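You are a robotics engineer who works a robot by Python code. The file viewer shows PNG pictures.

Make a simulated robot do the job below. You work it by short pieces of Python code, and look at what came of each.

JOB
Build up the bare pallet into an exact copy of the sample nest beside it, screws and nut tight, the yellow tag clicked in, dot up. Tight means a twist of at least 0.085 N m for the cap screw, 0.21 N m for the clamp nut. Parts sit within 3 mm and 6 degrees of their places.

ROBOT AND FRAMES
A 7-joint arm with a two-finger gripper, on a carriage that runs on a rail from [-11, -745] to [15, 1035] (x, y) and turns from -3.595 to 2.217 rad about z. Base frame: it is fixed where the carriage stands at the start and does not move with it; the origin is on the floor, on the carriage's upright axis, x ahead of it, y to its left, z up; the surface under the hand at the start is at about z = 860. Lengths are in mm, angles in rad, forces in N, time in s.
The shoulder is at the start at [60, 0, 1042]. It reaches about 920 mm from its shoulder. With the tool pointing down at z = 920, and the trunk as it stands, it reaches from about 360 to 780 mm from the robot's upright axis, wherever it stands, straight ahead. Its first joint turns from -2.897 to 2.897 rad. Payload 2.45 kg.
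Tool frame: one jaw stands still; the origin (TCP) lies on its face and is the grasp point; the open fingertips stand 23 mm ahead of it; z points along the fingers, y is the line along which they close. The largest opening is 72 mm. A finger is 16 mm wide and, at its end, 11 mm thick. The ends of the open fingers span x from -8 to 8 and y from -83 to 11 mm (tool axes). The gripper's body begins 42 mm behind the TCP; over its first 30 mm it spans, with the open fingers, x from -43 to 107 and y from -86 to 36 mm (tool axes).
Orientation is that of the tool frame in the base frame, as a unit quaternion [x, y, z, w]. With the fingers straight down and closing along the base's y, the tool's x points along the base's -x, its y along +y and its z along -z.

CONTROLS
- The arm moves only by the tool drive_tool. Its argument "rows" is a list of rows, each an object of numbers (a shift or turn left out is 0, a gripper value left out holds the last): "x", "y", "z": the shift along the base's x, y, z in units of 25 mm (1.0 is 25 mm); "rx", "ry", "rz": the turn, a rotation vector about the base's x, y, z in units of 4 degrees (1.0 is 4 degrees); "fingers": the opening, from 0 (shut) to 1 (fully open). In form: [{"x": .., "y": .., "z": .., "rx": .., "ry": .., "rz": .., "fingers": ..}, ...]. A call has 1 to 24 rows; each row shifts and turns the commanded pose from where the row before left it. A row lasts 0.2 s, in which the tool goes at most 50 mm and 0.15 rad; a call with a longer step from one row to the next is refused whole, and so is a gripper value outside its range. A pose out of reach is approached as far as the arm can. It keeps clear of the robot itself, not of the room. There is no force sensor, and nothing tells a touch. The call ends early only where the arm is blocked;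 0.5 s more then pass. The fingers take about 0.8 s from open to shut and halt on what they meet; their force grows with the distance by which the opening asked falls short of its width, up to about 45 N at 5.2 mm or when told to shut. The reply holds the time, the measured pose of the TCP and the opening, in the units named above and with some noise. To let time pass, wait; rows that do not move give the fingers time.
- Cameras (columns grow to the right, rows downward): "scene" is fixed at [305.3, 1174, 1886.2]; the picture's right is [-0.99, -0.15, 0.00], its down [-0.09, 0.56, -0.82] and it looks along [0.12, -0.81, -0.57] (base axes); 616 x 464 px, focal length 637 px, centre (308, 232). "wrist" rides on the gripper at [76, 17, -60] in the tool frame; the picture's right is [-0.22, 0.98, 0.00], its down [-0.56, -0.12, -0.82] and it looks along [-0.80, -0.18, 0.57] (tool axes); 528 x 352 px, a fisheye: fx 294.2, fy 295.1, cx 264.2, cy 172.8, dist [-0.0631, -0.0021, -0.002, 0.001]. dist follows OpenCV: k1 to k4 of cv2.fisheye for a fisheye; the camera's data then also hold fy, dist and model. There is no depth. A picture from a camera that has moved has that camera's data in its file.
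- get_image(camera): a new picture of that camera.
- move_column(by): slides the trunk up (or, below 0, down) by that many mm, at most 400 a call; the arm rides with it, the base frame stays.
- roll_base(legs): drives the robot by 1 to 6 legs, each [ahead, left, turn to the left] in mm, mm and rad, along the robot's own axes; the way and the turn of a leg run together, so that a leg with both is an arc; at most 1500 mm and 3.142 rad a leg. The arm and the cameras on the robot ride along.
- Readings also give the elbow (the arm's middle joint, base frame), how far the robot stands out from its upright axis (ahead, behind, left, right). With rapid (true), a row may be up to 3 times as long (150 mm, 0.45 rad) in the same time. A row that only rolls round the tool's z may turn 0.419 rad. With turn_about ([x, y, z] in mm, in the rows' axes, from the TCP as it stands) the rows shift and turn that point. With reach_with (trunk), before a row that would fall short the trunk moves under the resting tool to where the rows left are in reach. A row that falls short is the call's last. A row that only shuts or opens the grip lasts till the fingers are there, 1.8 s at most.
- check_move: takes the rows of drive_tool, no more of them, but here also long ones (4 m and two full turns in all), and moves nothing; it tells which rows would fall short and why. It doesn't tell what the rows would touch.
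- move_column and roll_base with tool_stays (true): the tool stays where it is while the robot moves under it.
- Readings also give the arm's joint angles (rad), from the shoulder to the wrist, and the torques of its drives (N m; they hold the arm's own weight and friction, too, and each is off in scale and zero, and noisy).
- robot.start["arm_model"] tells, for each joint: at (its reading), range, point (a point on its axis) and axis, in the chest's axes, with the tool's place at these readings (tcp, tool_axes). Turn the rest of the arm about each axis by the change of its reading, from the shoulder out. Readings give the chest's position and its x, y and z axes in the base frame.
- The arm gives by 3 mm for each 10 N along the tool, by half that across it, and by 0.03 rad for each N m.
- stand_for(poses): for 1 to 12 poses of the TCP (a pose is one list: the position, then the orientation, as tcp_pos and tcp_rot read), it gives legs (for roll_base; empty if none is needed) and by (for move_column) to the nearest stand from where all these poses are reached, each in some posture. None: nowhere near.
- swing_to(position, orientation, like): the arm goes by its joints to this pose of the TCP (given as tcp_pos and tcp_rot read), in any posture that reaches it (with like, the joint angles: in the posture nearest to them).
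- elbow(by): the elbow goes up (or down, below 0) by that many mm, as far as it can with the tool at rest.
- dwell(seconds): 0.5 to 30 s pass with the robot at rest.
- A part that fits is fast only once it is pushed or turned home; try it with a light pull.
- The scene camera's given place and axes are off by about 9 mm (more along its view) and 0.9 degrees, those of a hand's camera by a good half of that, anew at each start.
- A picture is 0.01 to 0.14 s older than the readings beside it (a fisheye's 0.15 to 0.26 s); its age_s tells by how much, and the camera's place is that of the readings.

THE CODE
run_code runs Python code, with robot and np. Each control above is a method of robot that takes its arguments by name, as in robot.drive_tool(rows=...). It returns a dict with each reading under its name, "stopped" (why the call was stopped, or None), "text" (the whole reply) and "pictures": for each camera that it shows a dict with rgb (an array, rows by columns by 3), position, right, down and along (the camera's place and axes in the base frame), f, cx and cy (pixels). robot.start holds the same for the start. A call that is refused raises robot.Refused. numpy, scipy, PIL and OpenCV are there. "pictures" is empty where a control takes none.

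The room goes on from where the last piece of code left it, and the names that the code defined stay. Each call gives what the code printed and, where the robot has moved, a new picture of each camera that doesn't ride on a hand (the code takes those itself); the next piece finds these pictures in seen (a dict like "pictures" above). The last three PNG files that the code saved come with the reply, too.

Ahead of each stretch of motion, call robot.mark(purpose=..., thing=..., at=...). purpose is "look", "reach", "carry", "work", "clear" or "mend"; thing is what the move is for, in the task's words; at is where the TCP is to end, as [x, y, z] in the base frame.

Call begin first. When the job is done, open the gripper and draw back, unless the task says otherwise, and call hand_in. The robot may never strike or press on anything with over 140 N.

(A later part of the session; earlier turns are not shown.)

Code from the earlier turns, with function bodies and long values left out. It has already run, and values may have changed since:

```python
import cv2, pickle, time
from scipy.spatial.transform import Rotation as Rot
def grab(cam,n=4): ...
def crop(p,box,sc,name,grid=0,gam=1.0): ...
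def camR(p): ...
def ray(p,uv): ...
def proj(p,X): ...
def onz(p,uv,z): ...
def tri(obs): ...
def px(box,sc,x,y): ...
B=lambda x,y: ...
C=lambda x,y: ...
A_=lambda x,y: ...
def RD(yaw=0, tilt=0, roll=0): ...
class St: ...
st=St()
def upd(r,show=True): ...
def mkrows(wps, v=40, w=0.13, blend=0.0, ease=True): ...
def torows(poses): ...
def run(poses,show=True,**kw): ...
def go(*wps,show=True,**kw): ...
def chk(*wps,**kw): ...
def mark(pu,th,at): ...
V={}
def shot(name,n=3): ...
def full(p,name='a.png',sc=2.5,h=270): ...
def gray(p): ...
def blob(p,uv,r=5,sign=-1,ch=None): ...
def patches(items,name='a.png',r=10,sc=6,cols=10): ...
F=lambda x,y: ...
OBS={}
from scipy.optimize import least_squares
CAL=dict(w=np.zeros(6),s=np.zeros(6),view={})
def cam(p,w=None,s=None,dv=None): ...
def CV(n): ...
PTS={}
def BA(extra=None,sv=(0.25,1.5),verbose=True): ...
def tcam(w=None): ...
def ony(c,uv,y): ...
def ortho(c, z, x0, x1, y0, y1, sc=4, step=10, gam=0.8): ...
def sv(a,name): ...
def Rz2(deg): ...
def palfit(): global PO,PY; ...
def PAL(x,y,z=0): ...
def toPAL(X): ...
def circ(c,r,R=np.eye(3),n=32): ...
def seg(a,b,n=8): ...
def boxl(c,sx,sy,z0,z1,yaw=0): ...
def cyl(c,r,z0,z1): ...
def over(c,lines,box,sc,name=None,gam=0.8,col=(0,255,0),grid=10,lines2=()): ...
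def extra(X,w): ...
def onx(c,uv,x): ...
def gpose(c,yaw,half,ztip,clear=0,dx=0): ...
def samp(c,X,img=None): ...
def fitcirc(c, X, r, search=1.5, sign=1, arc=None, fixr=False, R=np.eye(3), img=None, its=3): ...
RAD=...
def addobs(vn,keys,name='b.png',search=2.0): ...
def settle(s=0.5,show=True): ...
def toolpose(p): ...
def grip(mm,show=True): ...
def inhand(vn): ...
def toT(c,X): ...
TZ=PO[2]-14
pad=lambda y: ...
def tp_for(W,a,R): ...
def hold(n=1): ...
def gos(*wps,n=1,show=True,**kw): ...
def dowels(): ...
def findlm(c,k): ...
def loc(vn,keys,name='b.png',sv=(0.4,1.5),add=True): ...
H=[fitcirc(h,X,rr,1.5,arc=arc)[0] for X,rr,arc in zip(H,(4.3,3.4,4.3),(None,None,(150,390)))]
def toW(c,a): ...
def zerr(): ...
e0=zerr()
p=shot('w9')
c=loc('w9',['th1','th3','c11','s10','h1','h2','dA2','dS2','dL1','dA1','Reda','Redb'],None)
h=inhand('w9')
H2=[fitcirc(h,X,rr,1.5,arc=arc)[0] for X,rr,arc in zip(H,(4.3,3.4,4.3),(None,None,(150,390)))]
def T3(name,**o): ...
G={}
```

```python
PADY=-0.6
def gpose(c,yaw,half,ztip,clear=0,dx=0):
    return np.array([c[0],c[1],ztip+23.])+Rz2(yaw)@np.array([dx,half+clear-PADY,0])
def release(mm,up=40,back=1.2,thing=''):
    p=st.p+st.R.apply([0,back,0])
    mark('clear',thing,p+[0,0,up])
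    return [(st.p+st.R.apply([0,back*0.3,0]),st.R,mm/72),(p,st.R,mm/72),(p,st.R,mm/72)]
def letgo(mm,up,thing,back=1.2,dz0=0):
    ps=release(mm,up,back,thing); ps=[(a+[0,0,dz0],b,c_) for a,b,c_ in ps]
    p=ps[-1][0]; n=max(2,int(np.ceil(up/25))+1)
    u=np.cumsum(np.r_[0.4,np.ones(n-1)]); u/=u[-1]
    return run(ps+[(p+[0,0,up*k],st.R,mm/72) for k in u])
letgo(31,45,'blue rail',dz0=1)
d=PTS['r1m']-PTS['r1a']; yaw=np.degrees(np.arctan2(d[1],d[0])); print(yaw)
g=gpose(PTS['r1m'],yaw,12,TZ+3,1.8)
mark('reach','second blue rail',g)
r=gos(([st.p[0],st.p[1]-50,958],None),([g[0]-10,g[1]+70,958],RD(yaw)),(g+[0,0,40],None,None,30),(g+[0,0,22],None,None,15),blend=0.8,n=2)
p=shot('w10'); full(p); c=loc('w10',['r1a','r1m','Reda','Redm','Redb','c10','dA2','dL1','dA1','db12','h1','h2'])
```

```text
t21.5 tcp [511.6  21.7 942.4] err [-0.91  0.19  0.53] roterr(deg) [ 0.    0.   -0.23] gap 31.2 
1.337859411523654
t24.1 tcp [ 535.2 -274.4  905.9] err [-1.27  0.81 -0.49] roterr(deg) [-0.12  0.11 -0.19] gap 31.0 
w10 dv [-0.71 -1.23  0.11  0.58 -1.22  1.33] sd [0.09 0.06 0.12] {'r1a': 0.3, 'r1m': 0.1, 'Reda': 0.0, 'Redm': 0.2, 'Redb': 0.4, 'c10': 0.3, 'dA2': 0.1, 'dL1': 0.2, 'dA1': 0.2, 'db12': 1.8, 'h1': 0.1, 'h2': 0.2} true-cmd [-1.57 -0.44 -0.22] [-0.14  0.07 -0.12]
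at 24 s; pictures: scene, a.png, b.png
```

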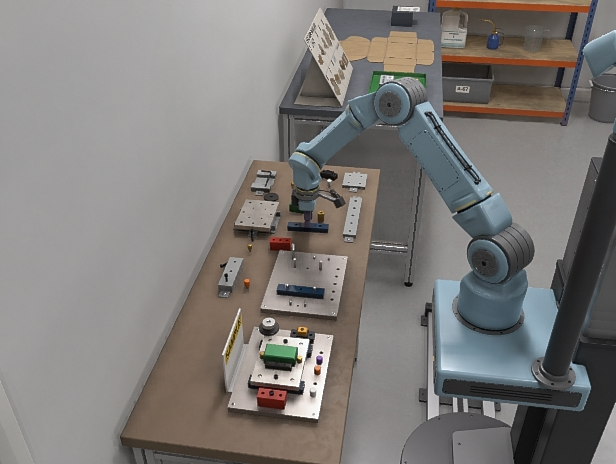

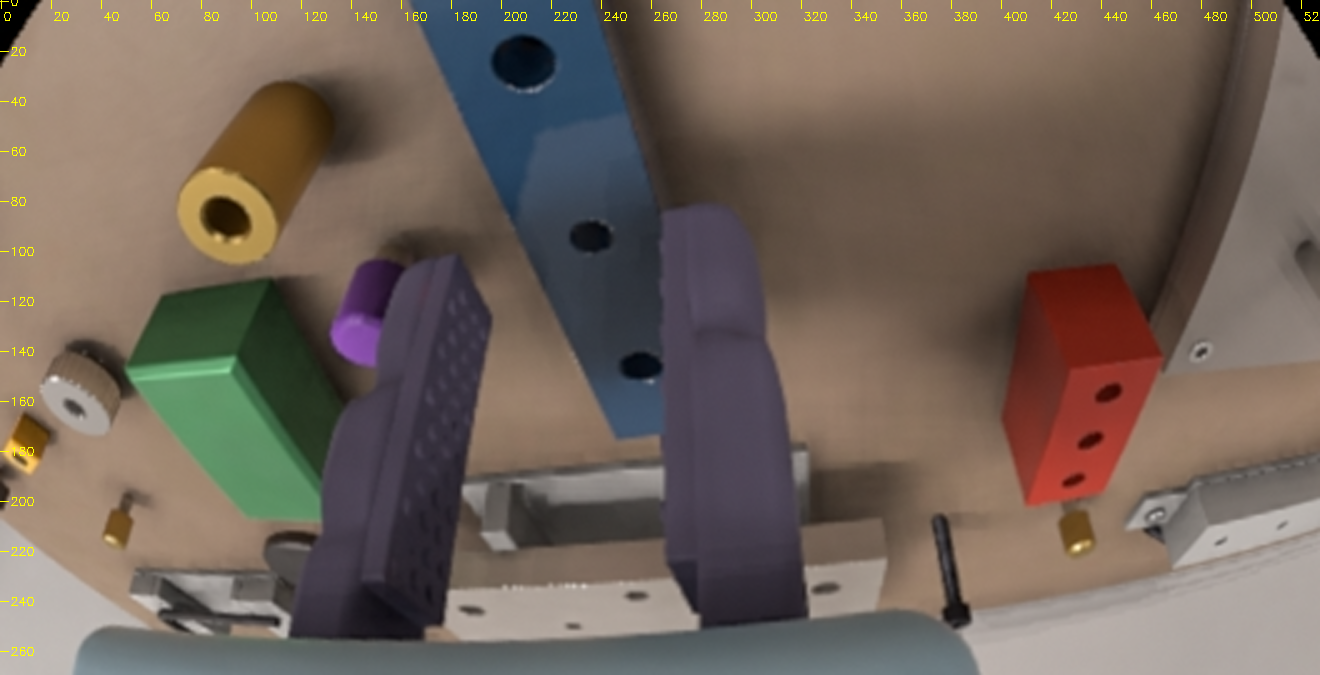

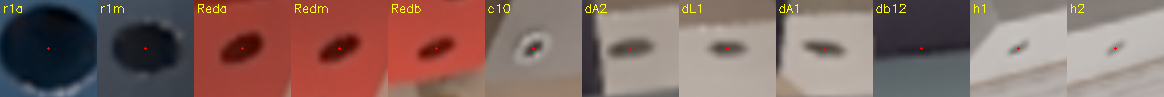

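```python
def errof(vn): return CV(vn)['Tp']-V[vn]['cp']
e=errof('w10')
g1=g-e; g2=gpose(PTS['r1m'],yaw,12,TZ+3,0.4)-e
ps=mkrows([(g1,None)],v=12); ps+=[(g2,st.R,29/72),(g2,st.R,0),(g2,st.R,0)]
run(ps); p=shot('w11'); c=loc('w11',['Reda','Redm','Redb','c10','h1','h2'],None)
h=inhand('w11'); zt=toT(c,PTS['r1m'])[2]; print(zt)
H=[fitcirc(h,[x,-12.5,zt],rr,2,arc=arc)[0] for x,rr,arc in((34,4.3,None),(0,3.4,None),(-34,4.3,(150,390)))]; print(H)
cc=(H[0]+H[2])/2
if 22<st.gap<25:
    a_rail=np.array([cc[0],cc[1]+0.2,zt+16]); R=RD(PY-0.1)
    T=tp_for(PAL(0,-52,30.5),a_rail,R)-[-1.5,0.3,0.5]
    mark('carry','second blue rail',tp_for(PAL(0,-52,0),a_rail,R))
    p0=st.p.copy()
    r=gos((p0+[0,0,40],None,None,25),([p0[0]-5,p0[1]+40,962],None),([T[0],T[1]-15,962],R),(T+[0,0,15],R,None,25),(T,R,None,12),blend=0.6,n=3)
    p=shot('w12'); c=loc('w12',['th2','th3','ph1','c11','c10','s10','h1','h2','dA2','dS2','dL1','dA1','Reda','Redb'])
    h=inhand('w12'); H=[fitcirc(h,X,rr,1.5,arc=arc)[0] for X,rr,arc in zip(H,(4.3,3.4,4.3),(None,None,(150,390)))]; print(H)
    for X in H: print(toPAL(toW(c,X+[0,0,16])))
    full(p)
```

```text
t26.0 tcp [ 537.7 -274.6  885.5] err [-0.37  1.57  0.89] roterr(deg) [-0.12  0.23 -0.19] gap 23.1 
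w11 dv [-0.25 -1.37 -0.86  0.89  0.28 -0.16] sd [0.4  0.25 0.24] {'Reda': 0.3, 'Redm': 0.2, 'Redb': 0.4, 'c10': 3.6, 'h1': 0.2, 'h2': 0.3} true-cmd [-1.16 -0.14 -0.61] [-0.1   0.2  -0.23]
9.920041853645298
[array([ 34.59, -12.58,   9.92]), array([  0.39, -12.38,   9.92]), array([-33.88, -12.34,   9.92])]
t28.8 tcp [510.1 -83.7 929.5] err [-1.84 -0.32  1.19] roterr(deg) [0.   0.   0.23] gap 23.1 
w12 dv [ 0.24  0.46 -0.04  0.96  2.44 -0.36] sd [0.13 0.24 0.2 ] {'th2': 14.1, 'th3': 0.6, 'c11': 0.3, 'c10': 5.3, 'h1': 12.2, 'h2': 0.1, 'dA2': 0.1, 'dS2': 6.2, 'dL1': 0.3, 'dA1': 0.4, 'Reda': 0.4, 'Redb': 10.8} true-cmd [-1.69  0.53  0.85] [0.03 0.09 0.17]
[array([ 34.58, -12.55,   9.92]), array([  0.43, -12.41,   9.92]), array([-33.87, -12.34,   9.92])]
[-34.42 -52.09  30.89]
[ -0.27 -51.91  30.84]
[ 34.02 -51.79  30.79]
at 29 s; pictures: scene, b.png, a.png
```

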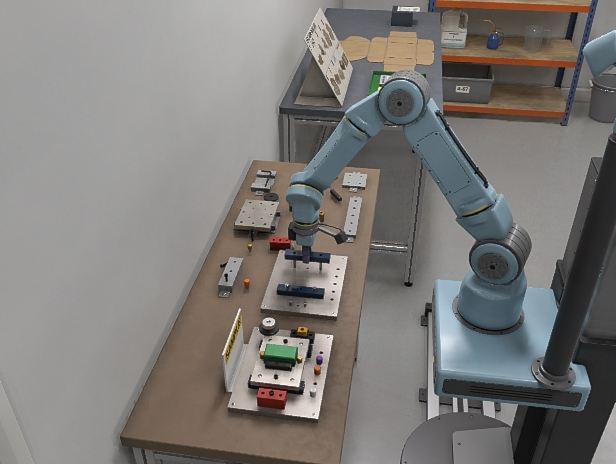

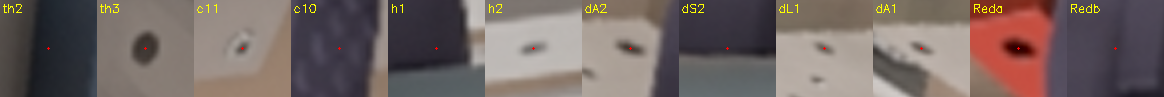

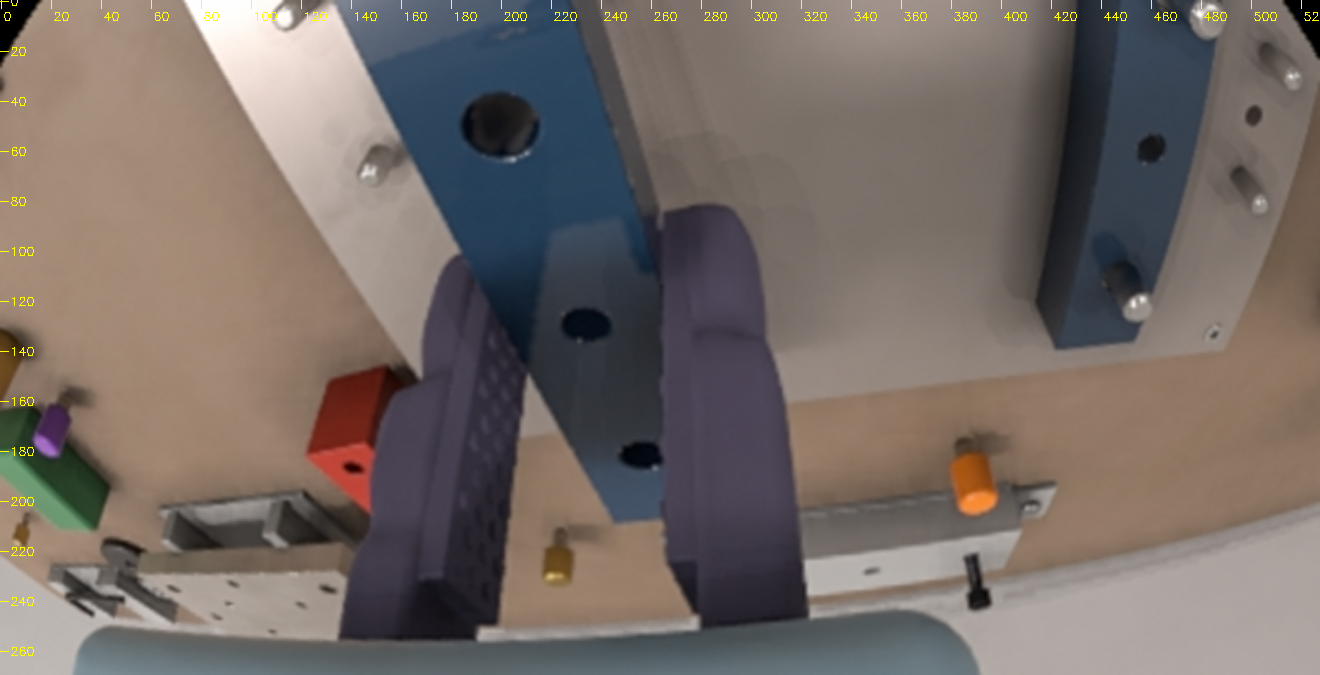

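```python
def fingermask(gap):
    m=np.zeros((352,528),np.uint8); c=tcam()
    for y0,y1 in((-1,13.5),(-gap-15,-gap)):
        P=np.array([[x,y,z] for x in(-9,9) for y in(y0,y1) for z in np.linspace(-42,24,8)],float)
        cv2.fillConvexPoly(m,cv2.convexHull(proj(c,P).astype(np.int32)),1)
    m[243:]=1
    return m
def loc(vn,keys,name=None,sv=(0.45,1.5),add=True,pr=True):
    m=cv2.distanceTransform(1-fingermask(V[vn]['gap']),cv2.DIST_L2,3)
    d=np.zeros(6)
    for ps in range(2):
        c=cam(V[vn],dv=d); ob={}
        for k in keys:
            u=proj(c,PTS[k]); rp=np.linalg.norm(proj(c,circ(PTS[k],RAD[k]))-u,axis=1).max()
            if not(0<u[0]<527 and 0<u[1]<300) or m[int(u[1]),int(u[0])]<rp+1: continue
            uv=findlm(c,k)
            if uv is not None and np.linalg.norm(uv-u)<(8 if ps==0 else 3): ob[k]=uv
        if not ob: print('no landmarks'); CAL['view'][vn]=d; return CV(vn)
        X=np.array([PTS[k] for k in ob]); U=np.array(list(ob.values())); W=np.array([0.4 if RAD[k]<1.5 else 0.2 for k in ob])[:,None]
        f=lambda d:np.r_[((proj(cam(V[vn],dv=d),X)-U)/W).ravel(),d[:3]/sv[0],d[3:]/sv[1]]
        o=least_squares(f,d,loss='soft_l1',f_scale=1.5); e=np.linalg.norm(proj(cam(V[vn],dv=o.x),X)-U,axis=1)
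        W[e>1.2]=50; o=least_squares(f,o.x,loss='soft_l1',f_scale=1.5); d=o.x
    CAL['view'][vn]=d; c=CV(vn); e=np.linalg.norm(proj(c,X)-U,axis=1)
    if pr: print(vn,'dv',d,'sd',np.sqrt(np.diag(np.linalg.inv(o.jac.T@o.jac)))[:3],' '.join('%s:%.1f'%(k,x) for k,x in zip(ob,e)),'| true-cmd',c['Tp']-V[vn]['cp'],np.degrees((c['TR']*V[vn]['cR'].inv()).as_rotvec()))
    if add:
        for k in [k for k in OBS if k[0]==vn and k[1] in keys]: OBS.pop(k)
        for k,x in zip(ob,e):
            if x<0.9: OBS[(vn,k)]=ob[k]
    if name: patches([(k,c,uv) for k,uv in ob.items()],name,r=12,sc=4,cols=min(12,len(ob)))
    return c
PTS['R2m']=PAL(0,52.05,16); RAD['R2m']=3.4
c=loc('w12',['R2m','th3','c11','h2','dA2','dL1','dA1','Reda'])
E=np.array([toPAL(toW(c,X+[0,0,16])) for X in H]); print(E)
dxy=np.array([0,-52.05,0])-E.mean(0); dxy[2]=0
e0=zerr()
if np.abs(dxy).max()<1:
    r=gos((st.p+dxy+[0,0,-3],None),(st.p+dxy+[0,0,-11],None),v=5,n=1); print(st.tau)
    if zerr()-e0<2.0:
        r=gos((st.p+[0,0,11-E[:,2].mean()-1.2],None),v=8,n=2); print(st.tau)
    p=shot('w13'); c=loc('w13',['R2m','th3','c11','h2','dA2','dL1','dA1','Reda'])
    print([toPAL(toW(c,X+[0,0,16])) for X in H]); full(p)
```

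```text
w12 dv [ 0.23  0.33 -0.29  0.53  0.01  0.49] sd [0.14 0.22 0.19] R2m:0.2 th3:0.3 c11:0.5 h2:0.1 dL1:0.1 dA1:0.1 | true-cmd [-1.7   0.39  0.6 ] [ 0.01 -0.05  0.22]
[[-34.35 -52.27  30.57]
 [ -0.2  -52.06  30.6 ]
 [ 34.09 -51.91  30.63]]
t29.9 tcp [510.5 -83.5 918.4] err [-1.6  -0.15  1.09] roterr(deg) [0.   0.11 0.11] gap 23.1 
[ -0.53 -20.13   2.16  -7.49  -0.19  -0.44  -0.08]
t31.2 tcp [510.9 -83.4 898.4] err [-1.2  -0.05  1.89] roterr(deg) [-0.11  0.12  0.11] gap 23.1 
[  0.25 -19.03   1.58  -7.59  -0.36  -0.44  -0.11]
w13 dv [-0.72  0.58  0.22  0.75 -0.57  0.63] sd [0.37 0.38 0.35] R2m:0.1 c11:0.5 | true-cmd [-1.62  0.34  1.99] [-0.1   0.08  0.17]
[array([-34.19, -52.31,   0.27]), array([ -0.04, -52.13,   0.22]), array([ 34.25, -52.01,   0.17])]
at 31 s; pictures: scene, a.png
```

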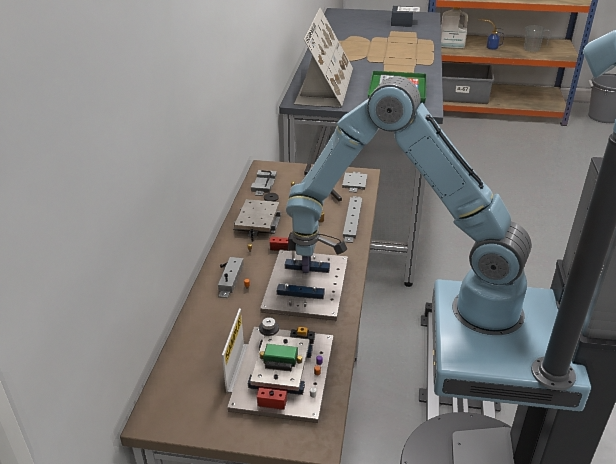

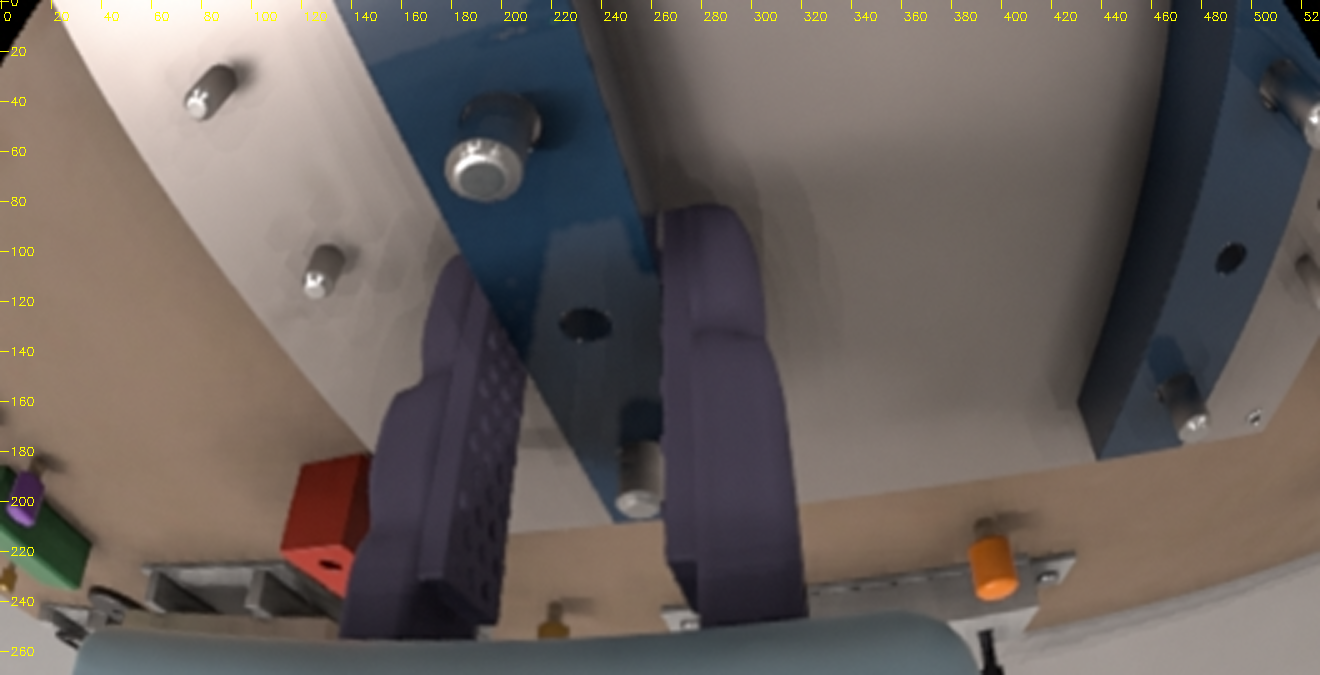

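```python
sd=BA(extra,sv=(0.45,1.5),verbose=False); palfit(); TZ=PO[2]-14; print(PO,PY)
off=PTS['sph1']-PTS['ph1']; off[2]=0; print(Rz2(-PY)@off)
SAM=lambda x,y,z=0:PAL(x,y+300.1,z)
z0=PO[2]; zd=z0+28
L=boxl(SAM(0,0),100,136,z0+16,zd,PY)
L2=[]
for s in(-1,1):
    L2+=boxl(SAM(0,24.5*s),56,10,zd,zd+10,PY)+cyl(SAM(40*s,0),5,zd,zd+14)+cyl(SAM(0,52*s),4.25,zd,zd+5)
L+=boxl(SAM(0,0),66,36,zd,zd+24,PY)+boxl(SAM(0,95.2),56,24,z0,z0+28,PY)+cyl(SAM(0,95.2),4.25,z0+28,z0+33)
over(CV('w2'),L,(290,30,480,160),7,'a.png',lines2=L2)
over(CV('S0'),L,(240,325,320,415),12,'b.png',lines2=L2)
over(CV('w3'),L,(190,165,290,250),10,'c.png',lines2=L2)
```

```text
w [-4.35 -2.24 -0.52 -1.67 -5.98 -4.17] sd [0.45 0.27 0.82 0.81 1.32 1.06]
s [ 9.31 14.72  1.26  5.45 -5.35 -7.09]
[510.48 -43.46 872.74] -0.8813856086903956
[  0.05 300.28   0.  ]
at 31 s; pictures: a.png, b.png, c.png
```

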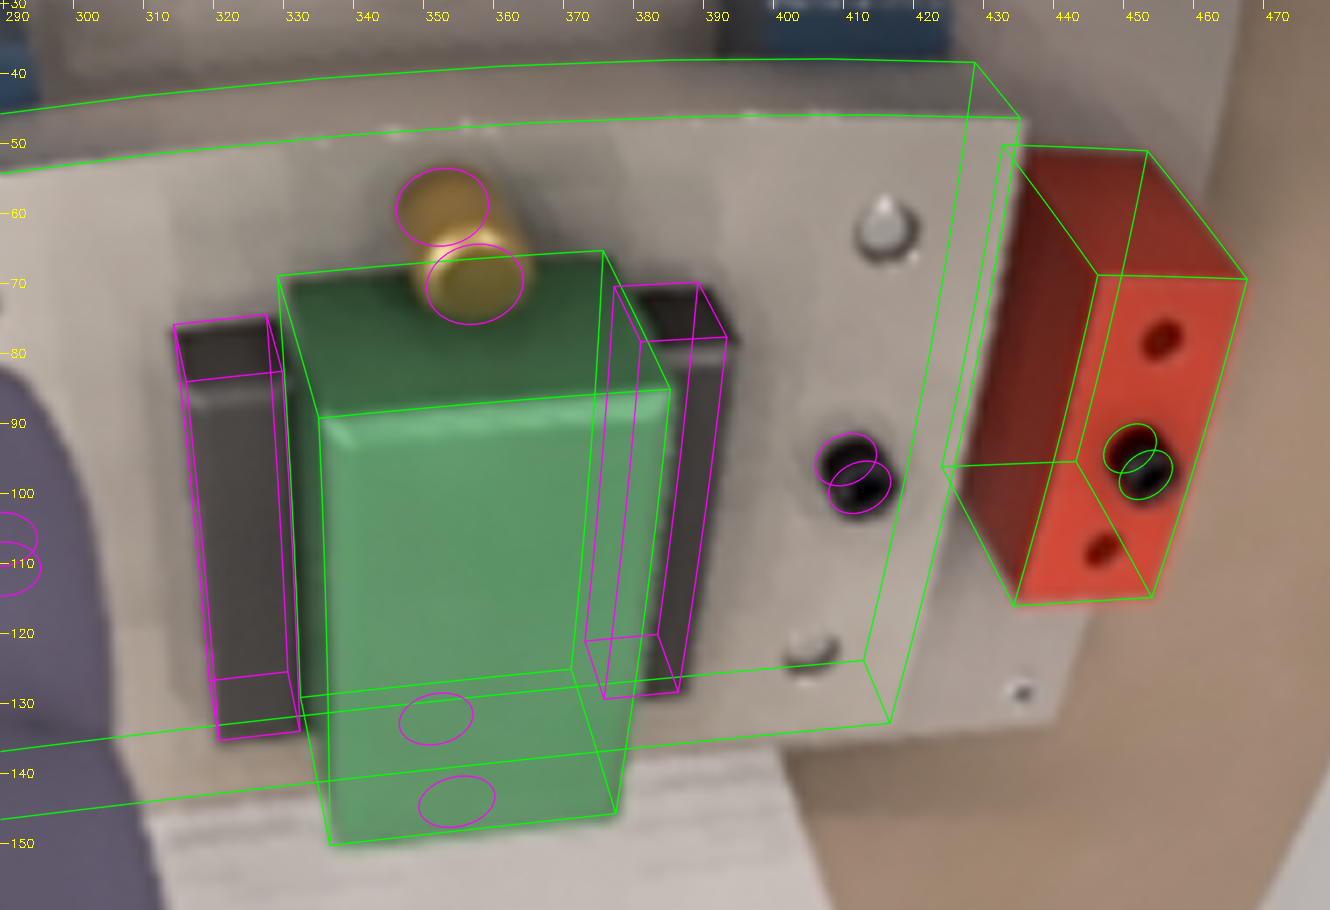

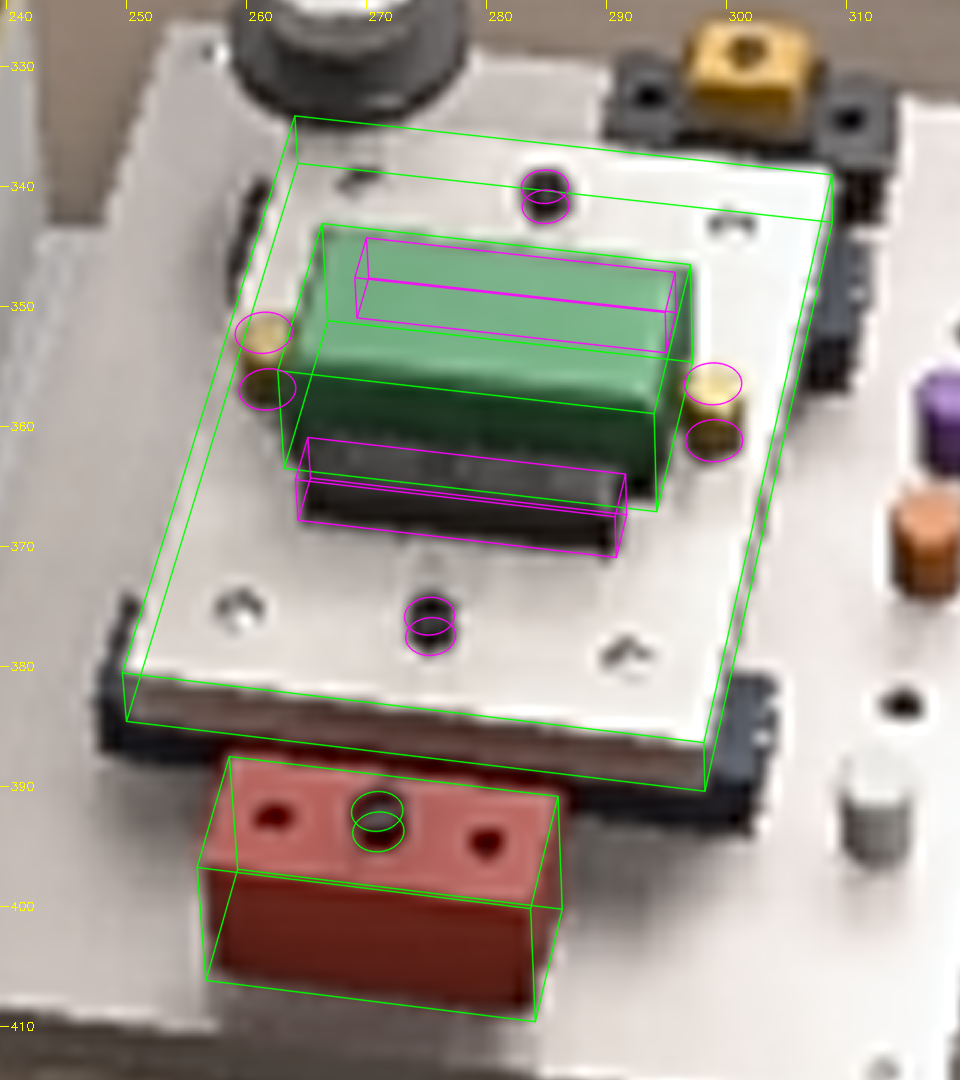

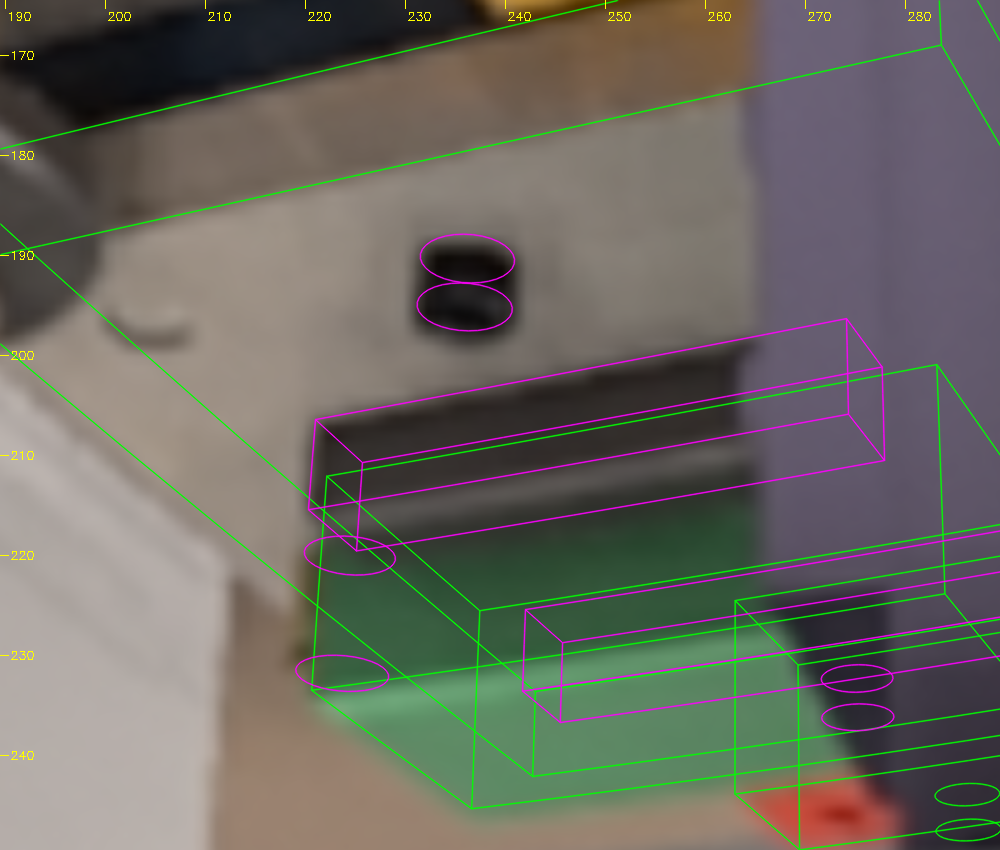

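```python
letgo(31,62,'second blue rail',dz0=1)
cA=np.array([473,-461.]); yA=-55
g=gpose(cA,yA,5,TZ+8,3)
mark('reach','first dark bar',g)
r=robot.roll_base(legs=[[-4,-280,0]]); print(r['text'])
upd(r,False); st.p=st.p+np.array([*r['robot x, y, heading'][:2],0])-[0.2,-0.4,0]
print(st.p, st.mp)
```

```text
t33.1 tcp [510.2 -79.6 960. ] err [-1.92  2.55  0.49] roterr(deg) [-0.11  0.    0.11] gap 31.0 
clock: 35.3
tcp_pos: [506.2, -360.0, 959.4]
tcp_rot: [0.005, 1.0, -0.001, -0.002]
finger_gap: 31.0
joint angles: [0.389, 0.527, 0.278, 1.981, -0.429, 0.773, -0.152]
joint torques: [0.54, -18.74, 1.87, -6.82, -0.06, 0.07, 0.08]
elbow: [276.9, -357.7, 1375.2]
trunk travel left (down, up): [-525.0, 65.0]
robot x, y, heading: [-2.6, -282.5, 0.004]
stands out: [565.0, 228.0, 1527.0, 677.0]
chest position: [-5.2, -279.4, 1042.4]
chest axes: [[1.0, 0.0029, 0.0001], [-0.0029, 1.0, 0.0001], [-0.0001, -0.0001, 1.0]]
[ 509.32 -364.25  959.51] [ 506.2 -360.   959.4]
at 35 s; pictures: scene
```

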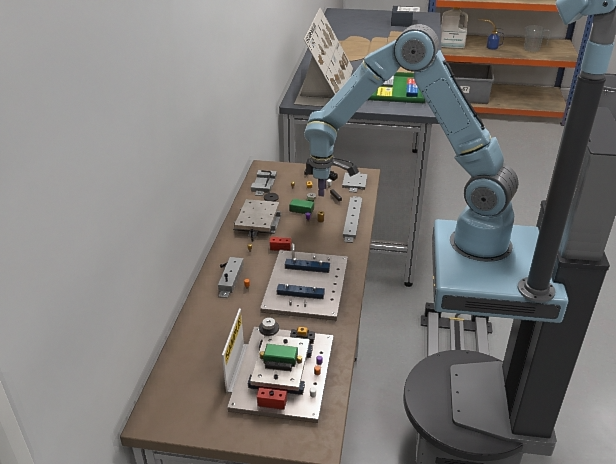

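```python
st.p=np.array([507.9,-361.5,959.5]); st.R=Rot.from_euler('z',0.1,degrees=True)*st.R
p=shot('w14'); full(p,'a.png')
c=loc('w14',['Reda','Redm','Redb','dA2','dL1','dA1','db12','dS2','dB2','h1','h2','c10'],sv=(2,4))
r=gos((g+[0,0,45],RD(yA),22/72),(g+[0,0,24],None,20/72,15),blend=0.6,n=2)
p=shot('w15'); full(p,'b.png')
```

```text
w14 dv [ 0.58  0.78 -0.06  1.37  0.47  0.56] sd [0.36 0.33 0.37] Reda:0.1 Redm:0.0 Redb:0.1 dA2:0.2 dL1:0.1 db12:0.1 dS2:0.1 dB2:0.1 h1:0.0 c10:0.3 | true-cmd [-0.86  2.08  0.32] [-0.08  0.19  0.26]
t37.9 tcp [ 479.  -454.   914.1] err [-1.04  2.07  0.36] roterr(deg) [ 0.1  -0.05  0.49] gap 19.6
at 38 s; pictures: scene, a.png, b.png
```

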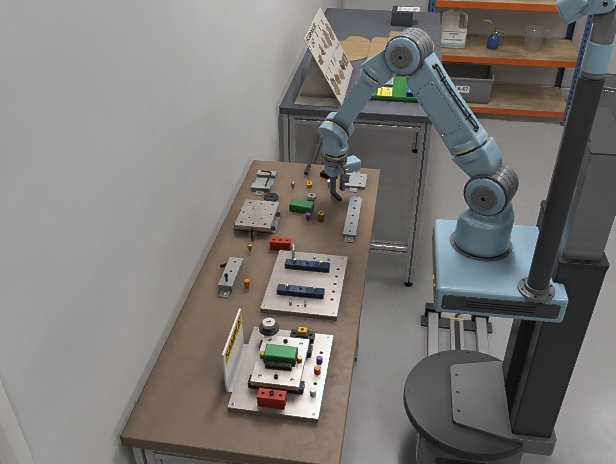

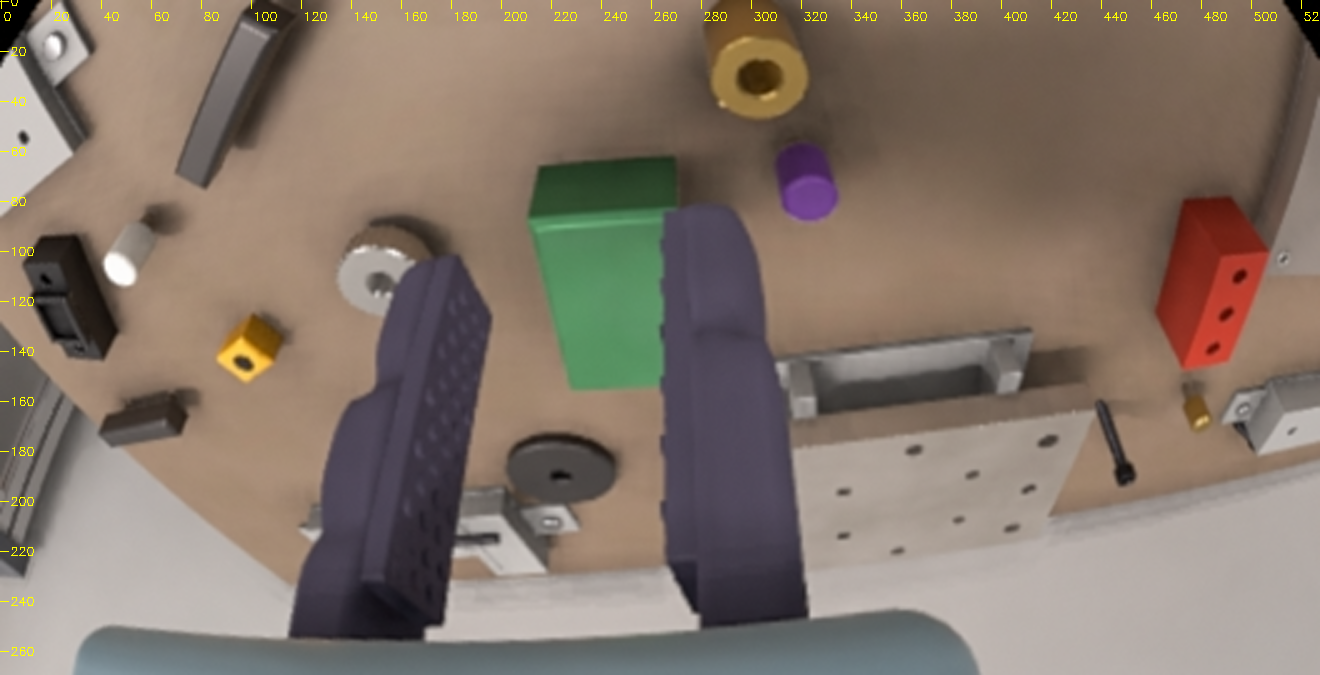

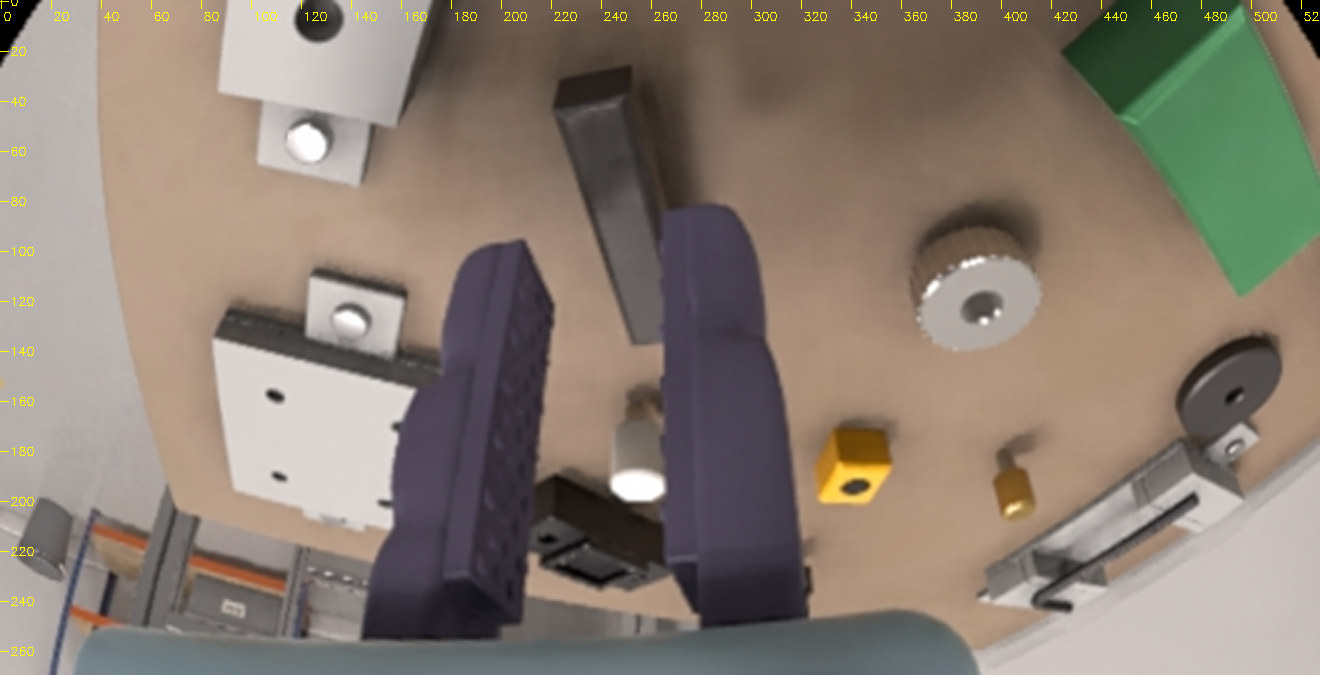

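```python
from scipy.spatial import ConvexHull
def addlm(k,rad,**o):
    RAD[k]=rad
    for v,(uv,rr) in o.items(): OBS[(v,k)]=blob(V[v],uv,rr)
    PTS[k]=tri([(CV(v),uv) for (v,kk),uv in OBS.items() if kk==k])[0]
addlm('washer',3.5,w14=(F(561,476),5),w15=(F(1235,397),5),w0=(C(583,456),3),w4=(F(225,559),4))
addlm('tag',4,w14=(F(243,363),5),w15=(F(855,486),7))
addlm('db21',2.7,w14=(F(843,535),4),S0=(B(304,372),2))
addlm('db11',2.7,w14=(F(843,492),4))
addlm('db22',2.7,w14=(F(958,520),4),S0=(B(276,437),2))
addlm('dL2',3,w14=(F(897,551),4),S0=(B(237,398),2))
addlm('q1',2.7,w15=(F(275,395),5)); addlm('q2',2.7,w15=(F(279,476),4)); addlm('q4',2.7,w14=(F(23,137),4))
OBS[('w15','st1')]=proj(CV('w15'),fitcirc(CV('w15'),onz(CV('w15'),F(319,19),PTS['st1'][2]),4,1.2)[0])
addlm('hold_a',2.7,w14=(F(45,279),4),w15=(F(546,539),5))
sd=BA(extra,sv=(0.5,1.5),verbose=False); palfit(); TZ=PO[2]-14
for k in ['db11','db12','db21','db22','dL1','dL2','dA1','dA2','dB2','dS2','q1','q2','q4','st1','tag','washer','hold_a']: print(k,PTS[k],sd[k])
print(CAL['view']['w14'],CAL['view']['w15'])
def silh(c,P,step=1.5):
    uv=proj(c,P); h=ConvexHull(uv); vs=h.vertices; out=[]; N=[]
    for i,j in zip(vs,np.roll(vs,-1)):
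        d=uv[j]-uv[i]; L=np.linalg.norm(d)
        if L<1e-6: continue
        n=max(1,int(round(L/step))) if L>step*0.5 else 1
        for t in (np.arange(n)+0.5)/n: out.append((i,j,t)); N.append((d[1]/L,-d[0]/L,min(1,L/n/step)))
    return np.array(out),np.array(N)
def fitsil(views,fn,x0,sig,search=(3,2,1.3,1.2),name='a.png',keep=None,sc=None,pr=True,lines=None):
    # views: list of (cam,gap or None); fn(x)-> Nx3 vertices of a convex body (or list of them)
    x=np.array(x0,float); x0=x.copy(); sig=np.array(sig,float)
    L=lambda x:(lambda b:b if isinstance(b,list) else [b])(fn(x))
    for s in search:
        D=[]
        for vi,(c,gap) in enumerate(views):
            m=fingermask(gap) if gap is not None else None
            bodies=L(x); hulls=[cv2.convexHull(proj(c,P).astype(np.float32)) for P in bodies]
            for bi,P in enumerate(bodies):
                I,N=silh(c,P); i,j,t=I[:,0].astype(int),I[:,1].astype(int),I[:,2:3]
                X=P[i]*(1-t)+P[j]*t; uv=proj(c,X); H_,W_=c['rgb'].shape[:2]
                ok=(uv[:,0]>3)&(uv[:,0]<W_-4)&(uv[:,1]>3)&(uv[:,1]<H_-4)
                if m is not None: ok&=cv2.dilate(m,np.ones((5,5)))[np.clip(uv[:,1].astype(int),0,351),np.clip(uv[:,0].astype(int),0,527)]==0
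                for bj,hh in enumerate(hulls):
                    if bj!=bi: ok&=np.array([cv2.pointPolygonTest(hh,(float(a),float(b)),True)<-1.0 for a,b in uv])
                if keep is not None: ok&=keep(vi,X,uv,N)
                if not ok.any(): continue
                ts=np.linspace(-s,s,int(s*8)+1)
                Q=(uv[:,None,:]+N[:,None,:2]*ts[None,:,None]).astype(np.float32)
                g=cv2.remap(np.sqrt(np.maximum(c['rgb'],0)).astype(np.float32),Q[...,0],Q[...,1],cv2.INTER_CUBIC)
                e=np.linalg.norm(np.gradient(g,axis=1),axis=2); mx=e.max(1)
                w=np.maximum(e-0.7*mx[:,None],0)+1e-9; o=(w*ts).sum(1)/w.sum(1)
                wt=np.minimum(mx/max(np.median(mx[ok]),1e-3),1)*np.sqrt(N[:,2])
                D.append((c,bi,i[ok],j[ok],t[ok],(uv+N[:,:2]*o[:,None])[ok],N[ok,:2],wt[ok]))
        def res(x):
            B_=L(x); out=[]
            for c,bi,i,j,t,U,N,wt in D:
                P=B_[bi]; out.append(((proj(c,P[i]*(1-t)+P[j]*t)-U)*N).sum(1)*wt/0.5)
            return np.concatenate(out+[(x-x0)/sig*2])
        o=least_squares(res,x,loss='cauchy',f_scale=1.0,x_scale=np.minimum(sig,1)); x=o.x
    if pr: print('fit',x,'sd',2*np.sqrt(np.diag(np.linalg.inv(o.jac.T@o.jac))),'rms %.2f'%(0.5*np.sqrt(np.mean(o.fun**2))))
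    if name:
        tiles=[]
        for c,gap in views:
            uv=proj(c,np.vstack(L(x))); cx,cy=(uv.min(0)+uv.max(0))/2; hw=max(np.ptp(uv,axis=0).max()/2+8,12); S_=sc or min(1300//len(views),600)
            k=S_/(2*int(hw)); box=(int(cx)-int(hw),int(cy)-int(hw),int(cx)+int(hw),int(cy)+int(hw))
            ls=[]
            for P in L(x):
                vs=ConvexHull(proj(c,P)).vertices; ls.append(P[np.r_[vs,vs[0]]])
            a=over(c,ls,box,k,grid=0,lines2=lines(x) if lines else ()); tiles.append(cv2.resize(a,(S_,S_)))
        sv(np.hstack(tiles),name)
    return x
def boxv(c,sx,sy,z0,z1,yaw=0): return np.vstack(boxl(c,sx,sy,z0,z1,yaw))
def cylv(c,r,z0,z1): return np.vstack([circ([c[0],c[1],z0],r,n=24)[:-1],circ([c[0],c[1],z1],r,n=24)[:-1]])
def VW(*names): return [(CV(n),V[n].get('gap',71.7) if n[0]=='w' else None) for n in names]
x=fitsil(VW('w15','w14','w0'),lambda x:boxv(x[:2],x[5],x[6],x[3],x[4],x[2]),[475,-462,-55,TZ+6,TZ+18,56,10],[5,5,5,3,3,2,1],search=(6,4,2,1.5,1.2)); print(x[3:5]-TZ)
```

```text
w [-4.53 -2.15 -0.54 -1.45 -6.23 -3.58] sd [0.41 0.25 0.82 0.72 1.24 0.98]
s [ 9.79 15.76  1.27  5.11 -5.82 -7.8 ]
db11 [ 667.92 -330.93  891.08] [0.79 0.46 0.96]
db12 [ 668.79 -281.74  891.04] [0.59 0.41 0.89]
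db21 [ 703.41 -331.44  891.28] [0.83 0.48 0.96]
db22 [ 704.73 -282.49  890.95] [0.77 0.48 0.95]
dL1 [ 646.17 -305.91  891.01] [0.54 0.41 0.87]
dL2 [ 726.27 -307.44  891.21] [0.82 0.49 0.96]
dA1 [ 651.18 -357.96  891.11] [0.64 0.54 0.89]
dA2 [ 652.89 -254.05  891.1 ] [0.53 0.39 0.87]
dB2 [ 720.92 -255.32  891.27] [0.67 0.45 0.92]
dS2 [ 686.85 -254.64  891.19] [0.57 0.41 0.89]
q1 [ 409.48 -549.21  870.55] [0.52 0.82 1.02]
q2 [ 408.73 -592.71  870.8 ] [0.55 0.97 1.05]
q4 [ 445.42 -549.93  870.47] [0.55 1.   1.15]
st1 [ 414.36 -441.95  871.49] [0.46 0.5  0.99]
tag [ 567.11 -525.73  873.24] [0.8  0.89 1.07]
washer [ 672.07 -441.38  866.21] [0.8  0.56 0.95]
hold_a [ 495.02 -582.    877.08] [1.12 4.07 2.39]
[0.25 0.82 0.1  0.82 0.17 0.08] [ 0.15 -0.41 -0.3  -0.16  0.3  -0.31]
fit [ 476.15 -464.29  -56.13  868.25  878.27   55.34   11.66] sd [0.21 0.51 0.19 0.84 0.69 0.68 0.2 ] rms 0.19
[ 9.49 19.51]
at 38 s; pictures: a.png
```

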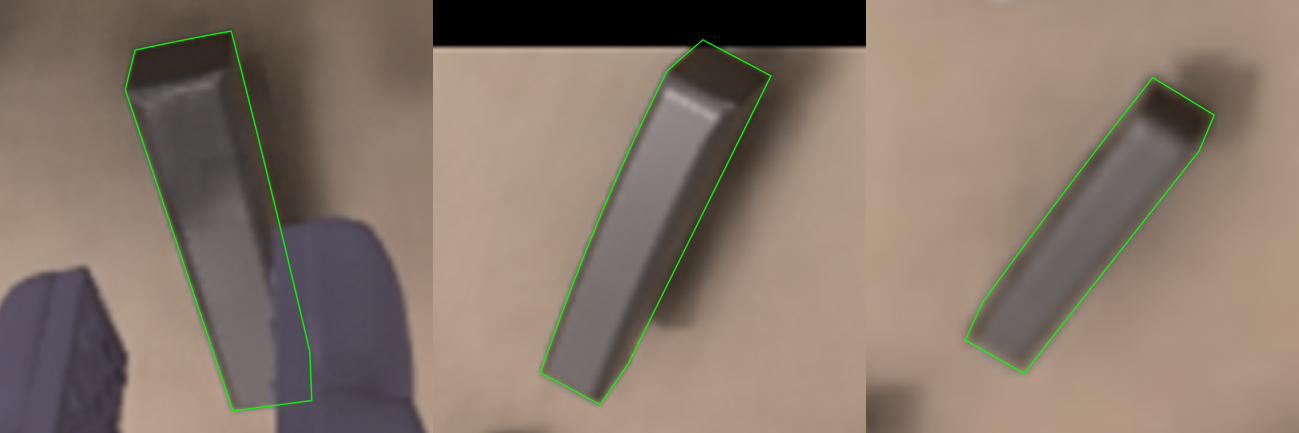

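```python
def pick(vn,c,yaw,half,ztip,clear=1.5,op=None,R=None,dx=0,v=12,final=0.3,force=0):
    e=errof(vn); cv=CV(vn); dR=cv['TR']*V[vn]['cR'].inv()
    dyaw=np.degrees(dR.as_rotvec()[2])
    R=RD(yaw-dyaw*0.7) if R is None else R
    g1=gpose(c,yaw,half,ztip,clear,dx)-e; g2=gpose(c,yaw,half,ztip,final,dx)-e
    top=g1.copy(); top[2]=st.p[2]-3
    ps=mkrows([(top,R,None,6),(g1,R)],v=v)
    ps+=[(g2,R,st.f),(g2,R,force/72),(g2,R,force/72)]
    return run(ps)
barA=x.copy()
pick('w15',barA[:2],barA[2],6,TZ+10)
p=shot('w16'); c=loc('w16',['q1','q2','st1','tag','washer','hold_a'])
h=inhand('w16'); a0=toT(c,[barA[0],barA[1],TZ+20]); print(a0)
def barv(x,L=56,W=12,Hh=12,ch=1.2):
    # tool frame; x: cx,cy,ztop,yaw,pitch
    P=np.vstack([boxv([0,0],L,W,ch,Hh),boxv([0,0],L-2*ch,W-2*ch,0,ch)])
    return Rot.from_euler('zy',[x[3],x[4]],degrees=True).apply(P)+x[:3]
xb=fitsil([(h,st.gap)],barv,[a0[0],-6.5,a0[2],0,0],[2,1,0.4,1,0.5])
```

```text
t39.9 tcp [ 481.7 -461.6  890.7] err [-0.86  0.43 -0.63] roterr(deg) [0.31 0.09 0.41] gap 10.7 
w16 dv [ 0.38  0.52  0.64 -0.48 -0.73 -0.66] sd [0.11 0.09 0.13] q1:0.1 q2:0.1 st1:0.1 tag:0.1 washer:0.1 | true-cmd [0.3  1.04 0.09] [0.21 0.06 0.39]
[ 0.98 -7.43 12.66]
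fit [-0.7  -6.36 13.77  0.09 -0.92] sd [0.5  0.26 0.9  0.33 1.2 ] rms 0.46
at 40 s; pictures: scene, a.png
```

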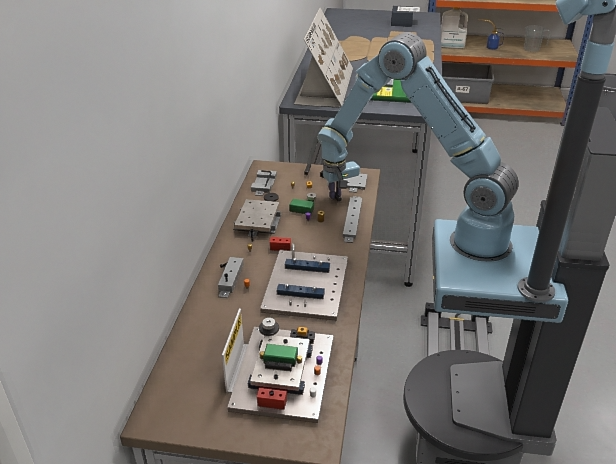

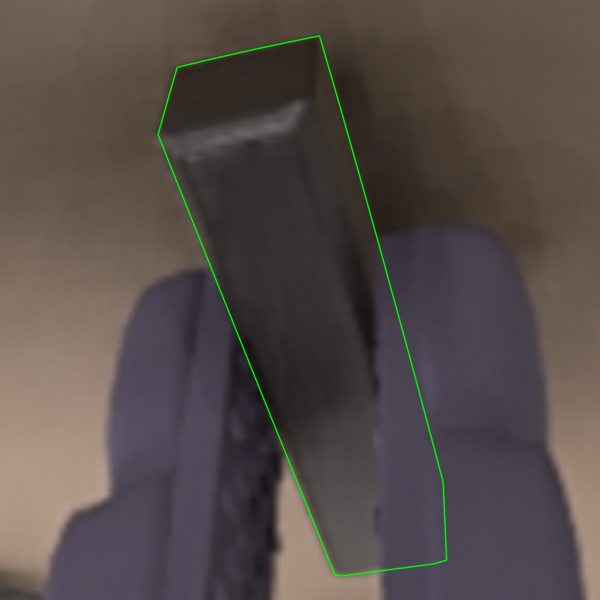

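```python
def deckfit():
    global DO,DY
    M=dict(dA1=(-34,-52),dA2=(-34,52),dB2=(34,52),dS2=(0,52),dL1=(-40,0),dL2=(40,0),db11=(-18,-24.6),db12=(-18,24.6),db21=(18,-24.6),db22=(18,24.6))
    f=lambda x:np.concatenate([(Rz2(x[2])[:2,:2]@np.array(m)+x[:2]-PTS[k][:2]) for k,m in M.items()])
    o=least_squares(f,[686,-306,-1]); DO=np.r_[o.x[:2],np.mean([PTS[k][2] for k in M])]; DY=o.x[2]; print(DO,DY,o.fun)
deckfit()
DK=lambda x,y,z=0:DO+Rz2(DY)@np.array([x,y,z],float)
a_bar=np.array([0.2,-6.4,12.9+20]); R=RD(DY-0.3)
T=tp_for(DK(0,24.6,4),a_bar,R)-[-0.5,1,0]
mark('carry','first dark bar',T-[0,0,12]); chk((T,R))
p0=st.p.copy()
r=gos((p0+[0,0,30],None,None,25),(p0+[30,25,62],None),(T+[-30,-20,28],R),(T+[0,0,12],R,None,25),(T,R,None,10),blend=0.7,n=3)
DKEYS=['dA1','dA2','dB2','dS2','dL1','dL2','db11','db12','db21','db22','h1','h2','washer']
p=shot('w17'); c=loc('w17',DKEYS,'b.png'); full(p,'c.png')
h=inhand('w17'); xb=fitsil([(h,st.gap)],barv,[0.2,-6.5,12.9,0,0],[2,1,0.2,1,0.3])
```

```text
[ 686.13 -306.65  891.13] -1.004898283694346 [ 0.05 -0.08  0.16 -0.01  0.11  0.06  0.19 -0.02 -0.04 -0.04 -0.15  0.09 -0.22  0.   -0.22  0.    0.29 -0.12 -0.17  0.12]
every row is in reach
t43.4 tcp [ 685.7 -275.3  927. ] err [-1.71  1.36 -1.03] roterr(deg) [-0.11  0.23  0.27] gap 10.7 
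w17 dv [-0.66  0.24  0.32 -1.14  0.59 -2.24] sd [0.09 0.07 0.1 ] dA1:0.1 dB2:0.1 dS2:0.2 dL1:0.0 db11:0.4 db21:0.1 washer:0.5 | true-cmd [-1.35  1.08 -0.29] [-0.13  0.24  0.05]
fit [-0.96 -6.38 14.31 -0.74 -1.17] sd [0.59 0.36 1.07 0.46 1.32] rms 0.84
at 43 s; pictures: scene, b.png, c.png, a.png
```

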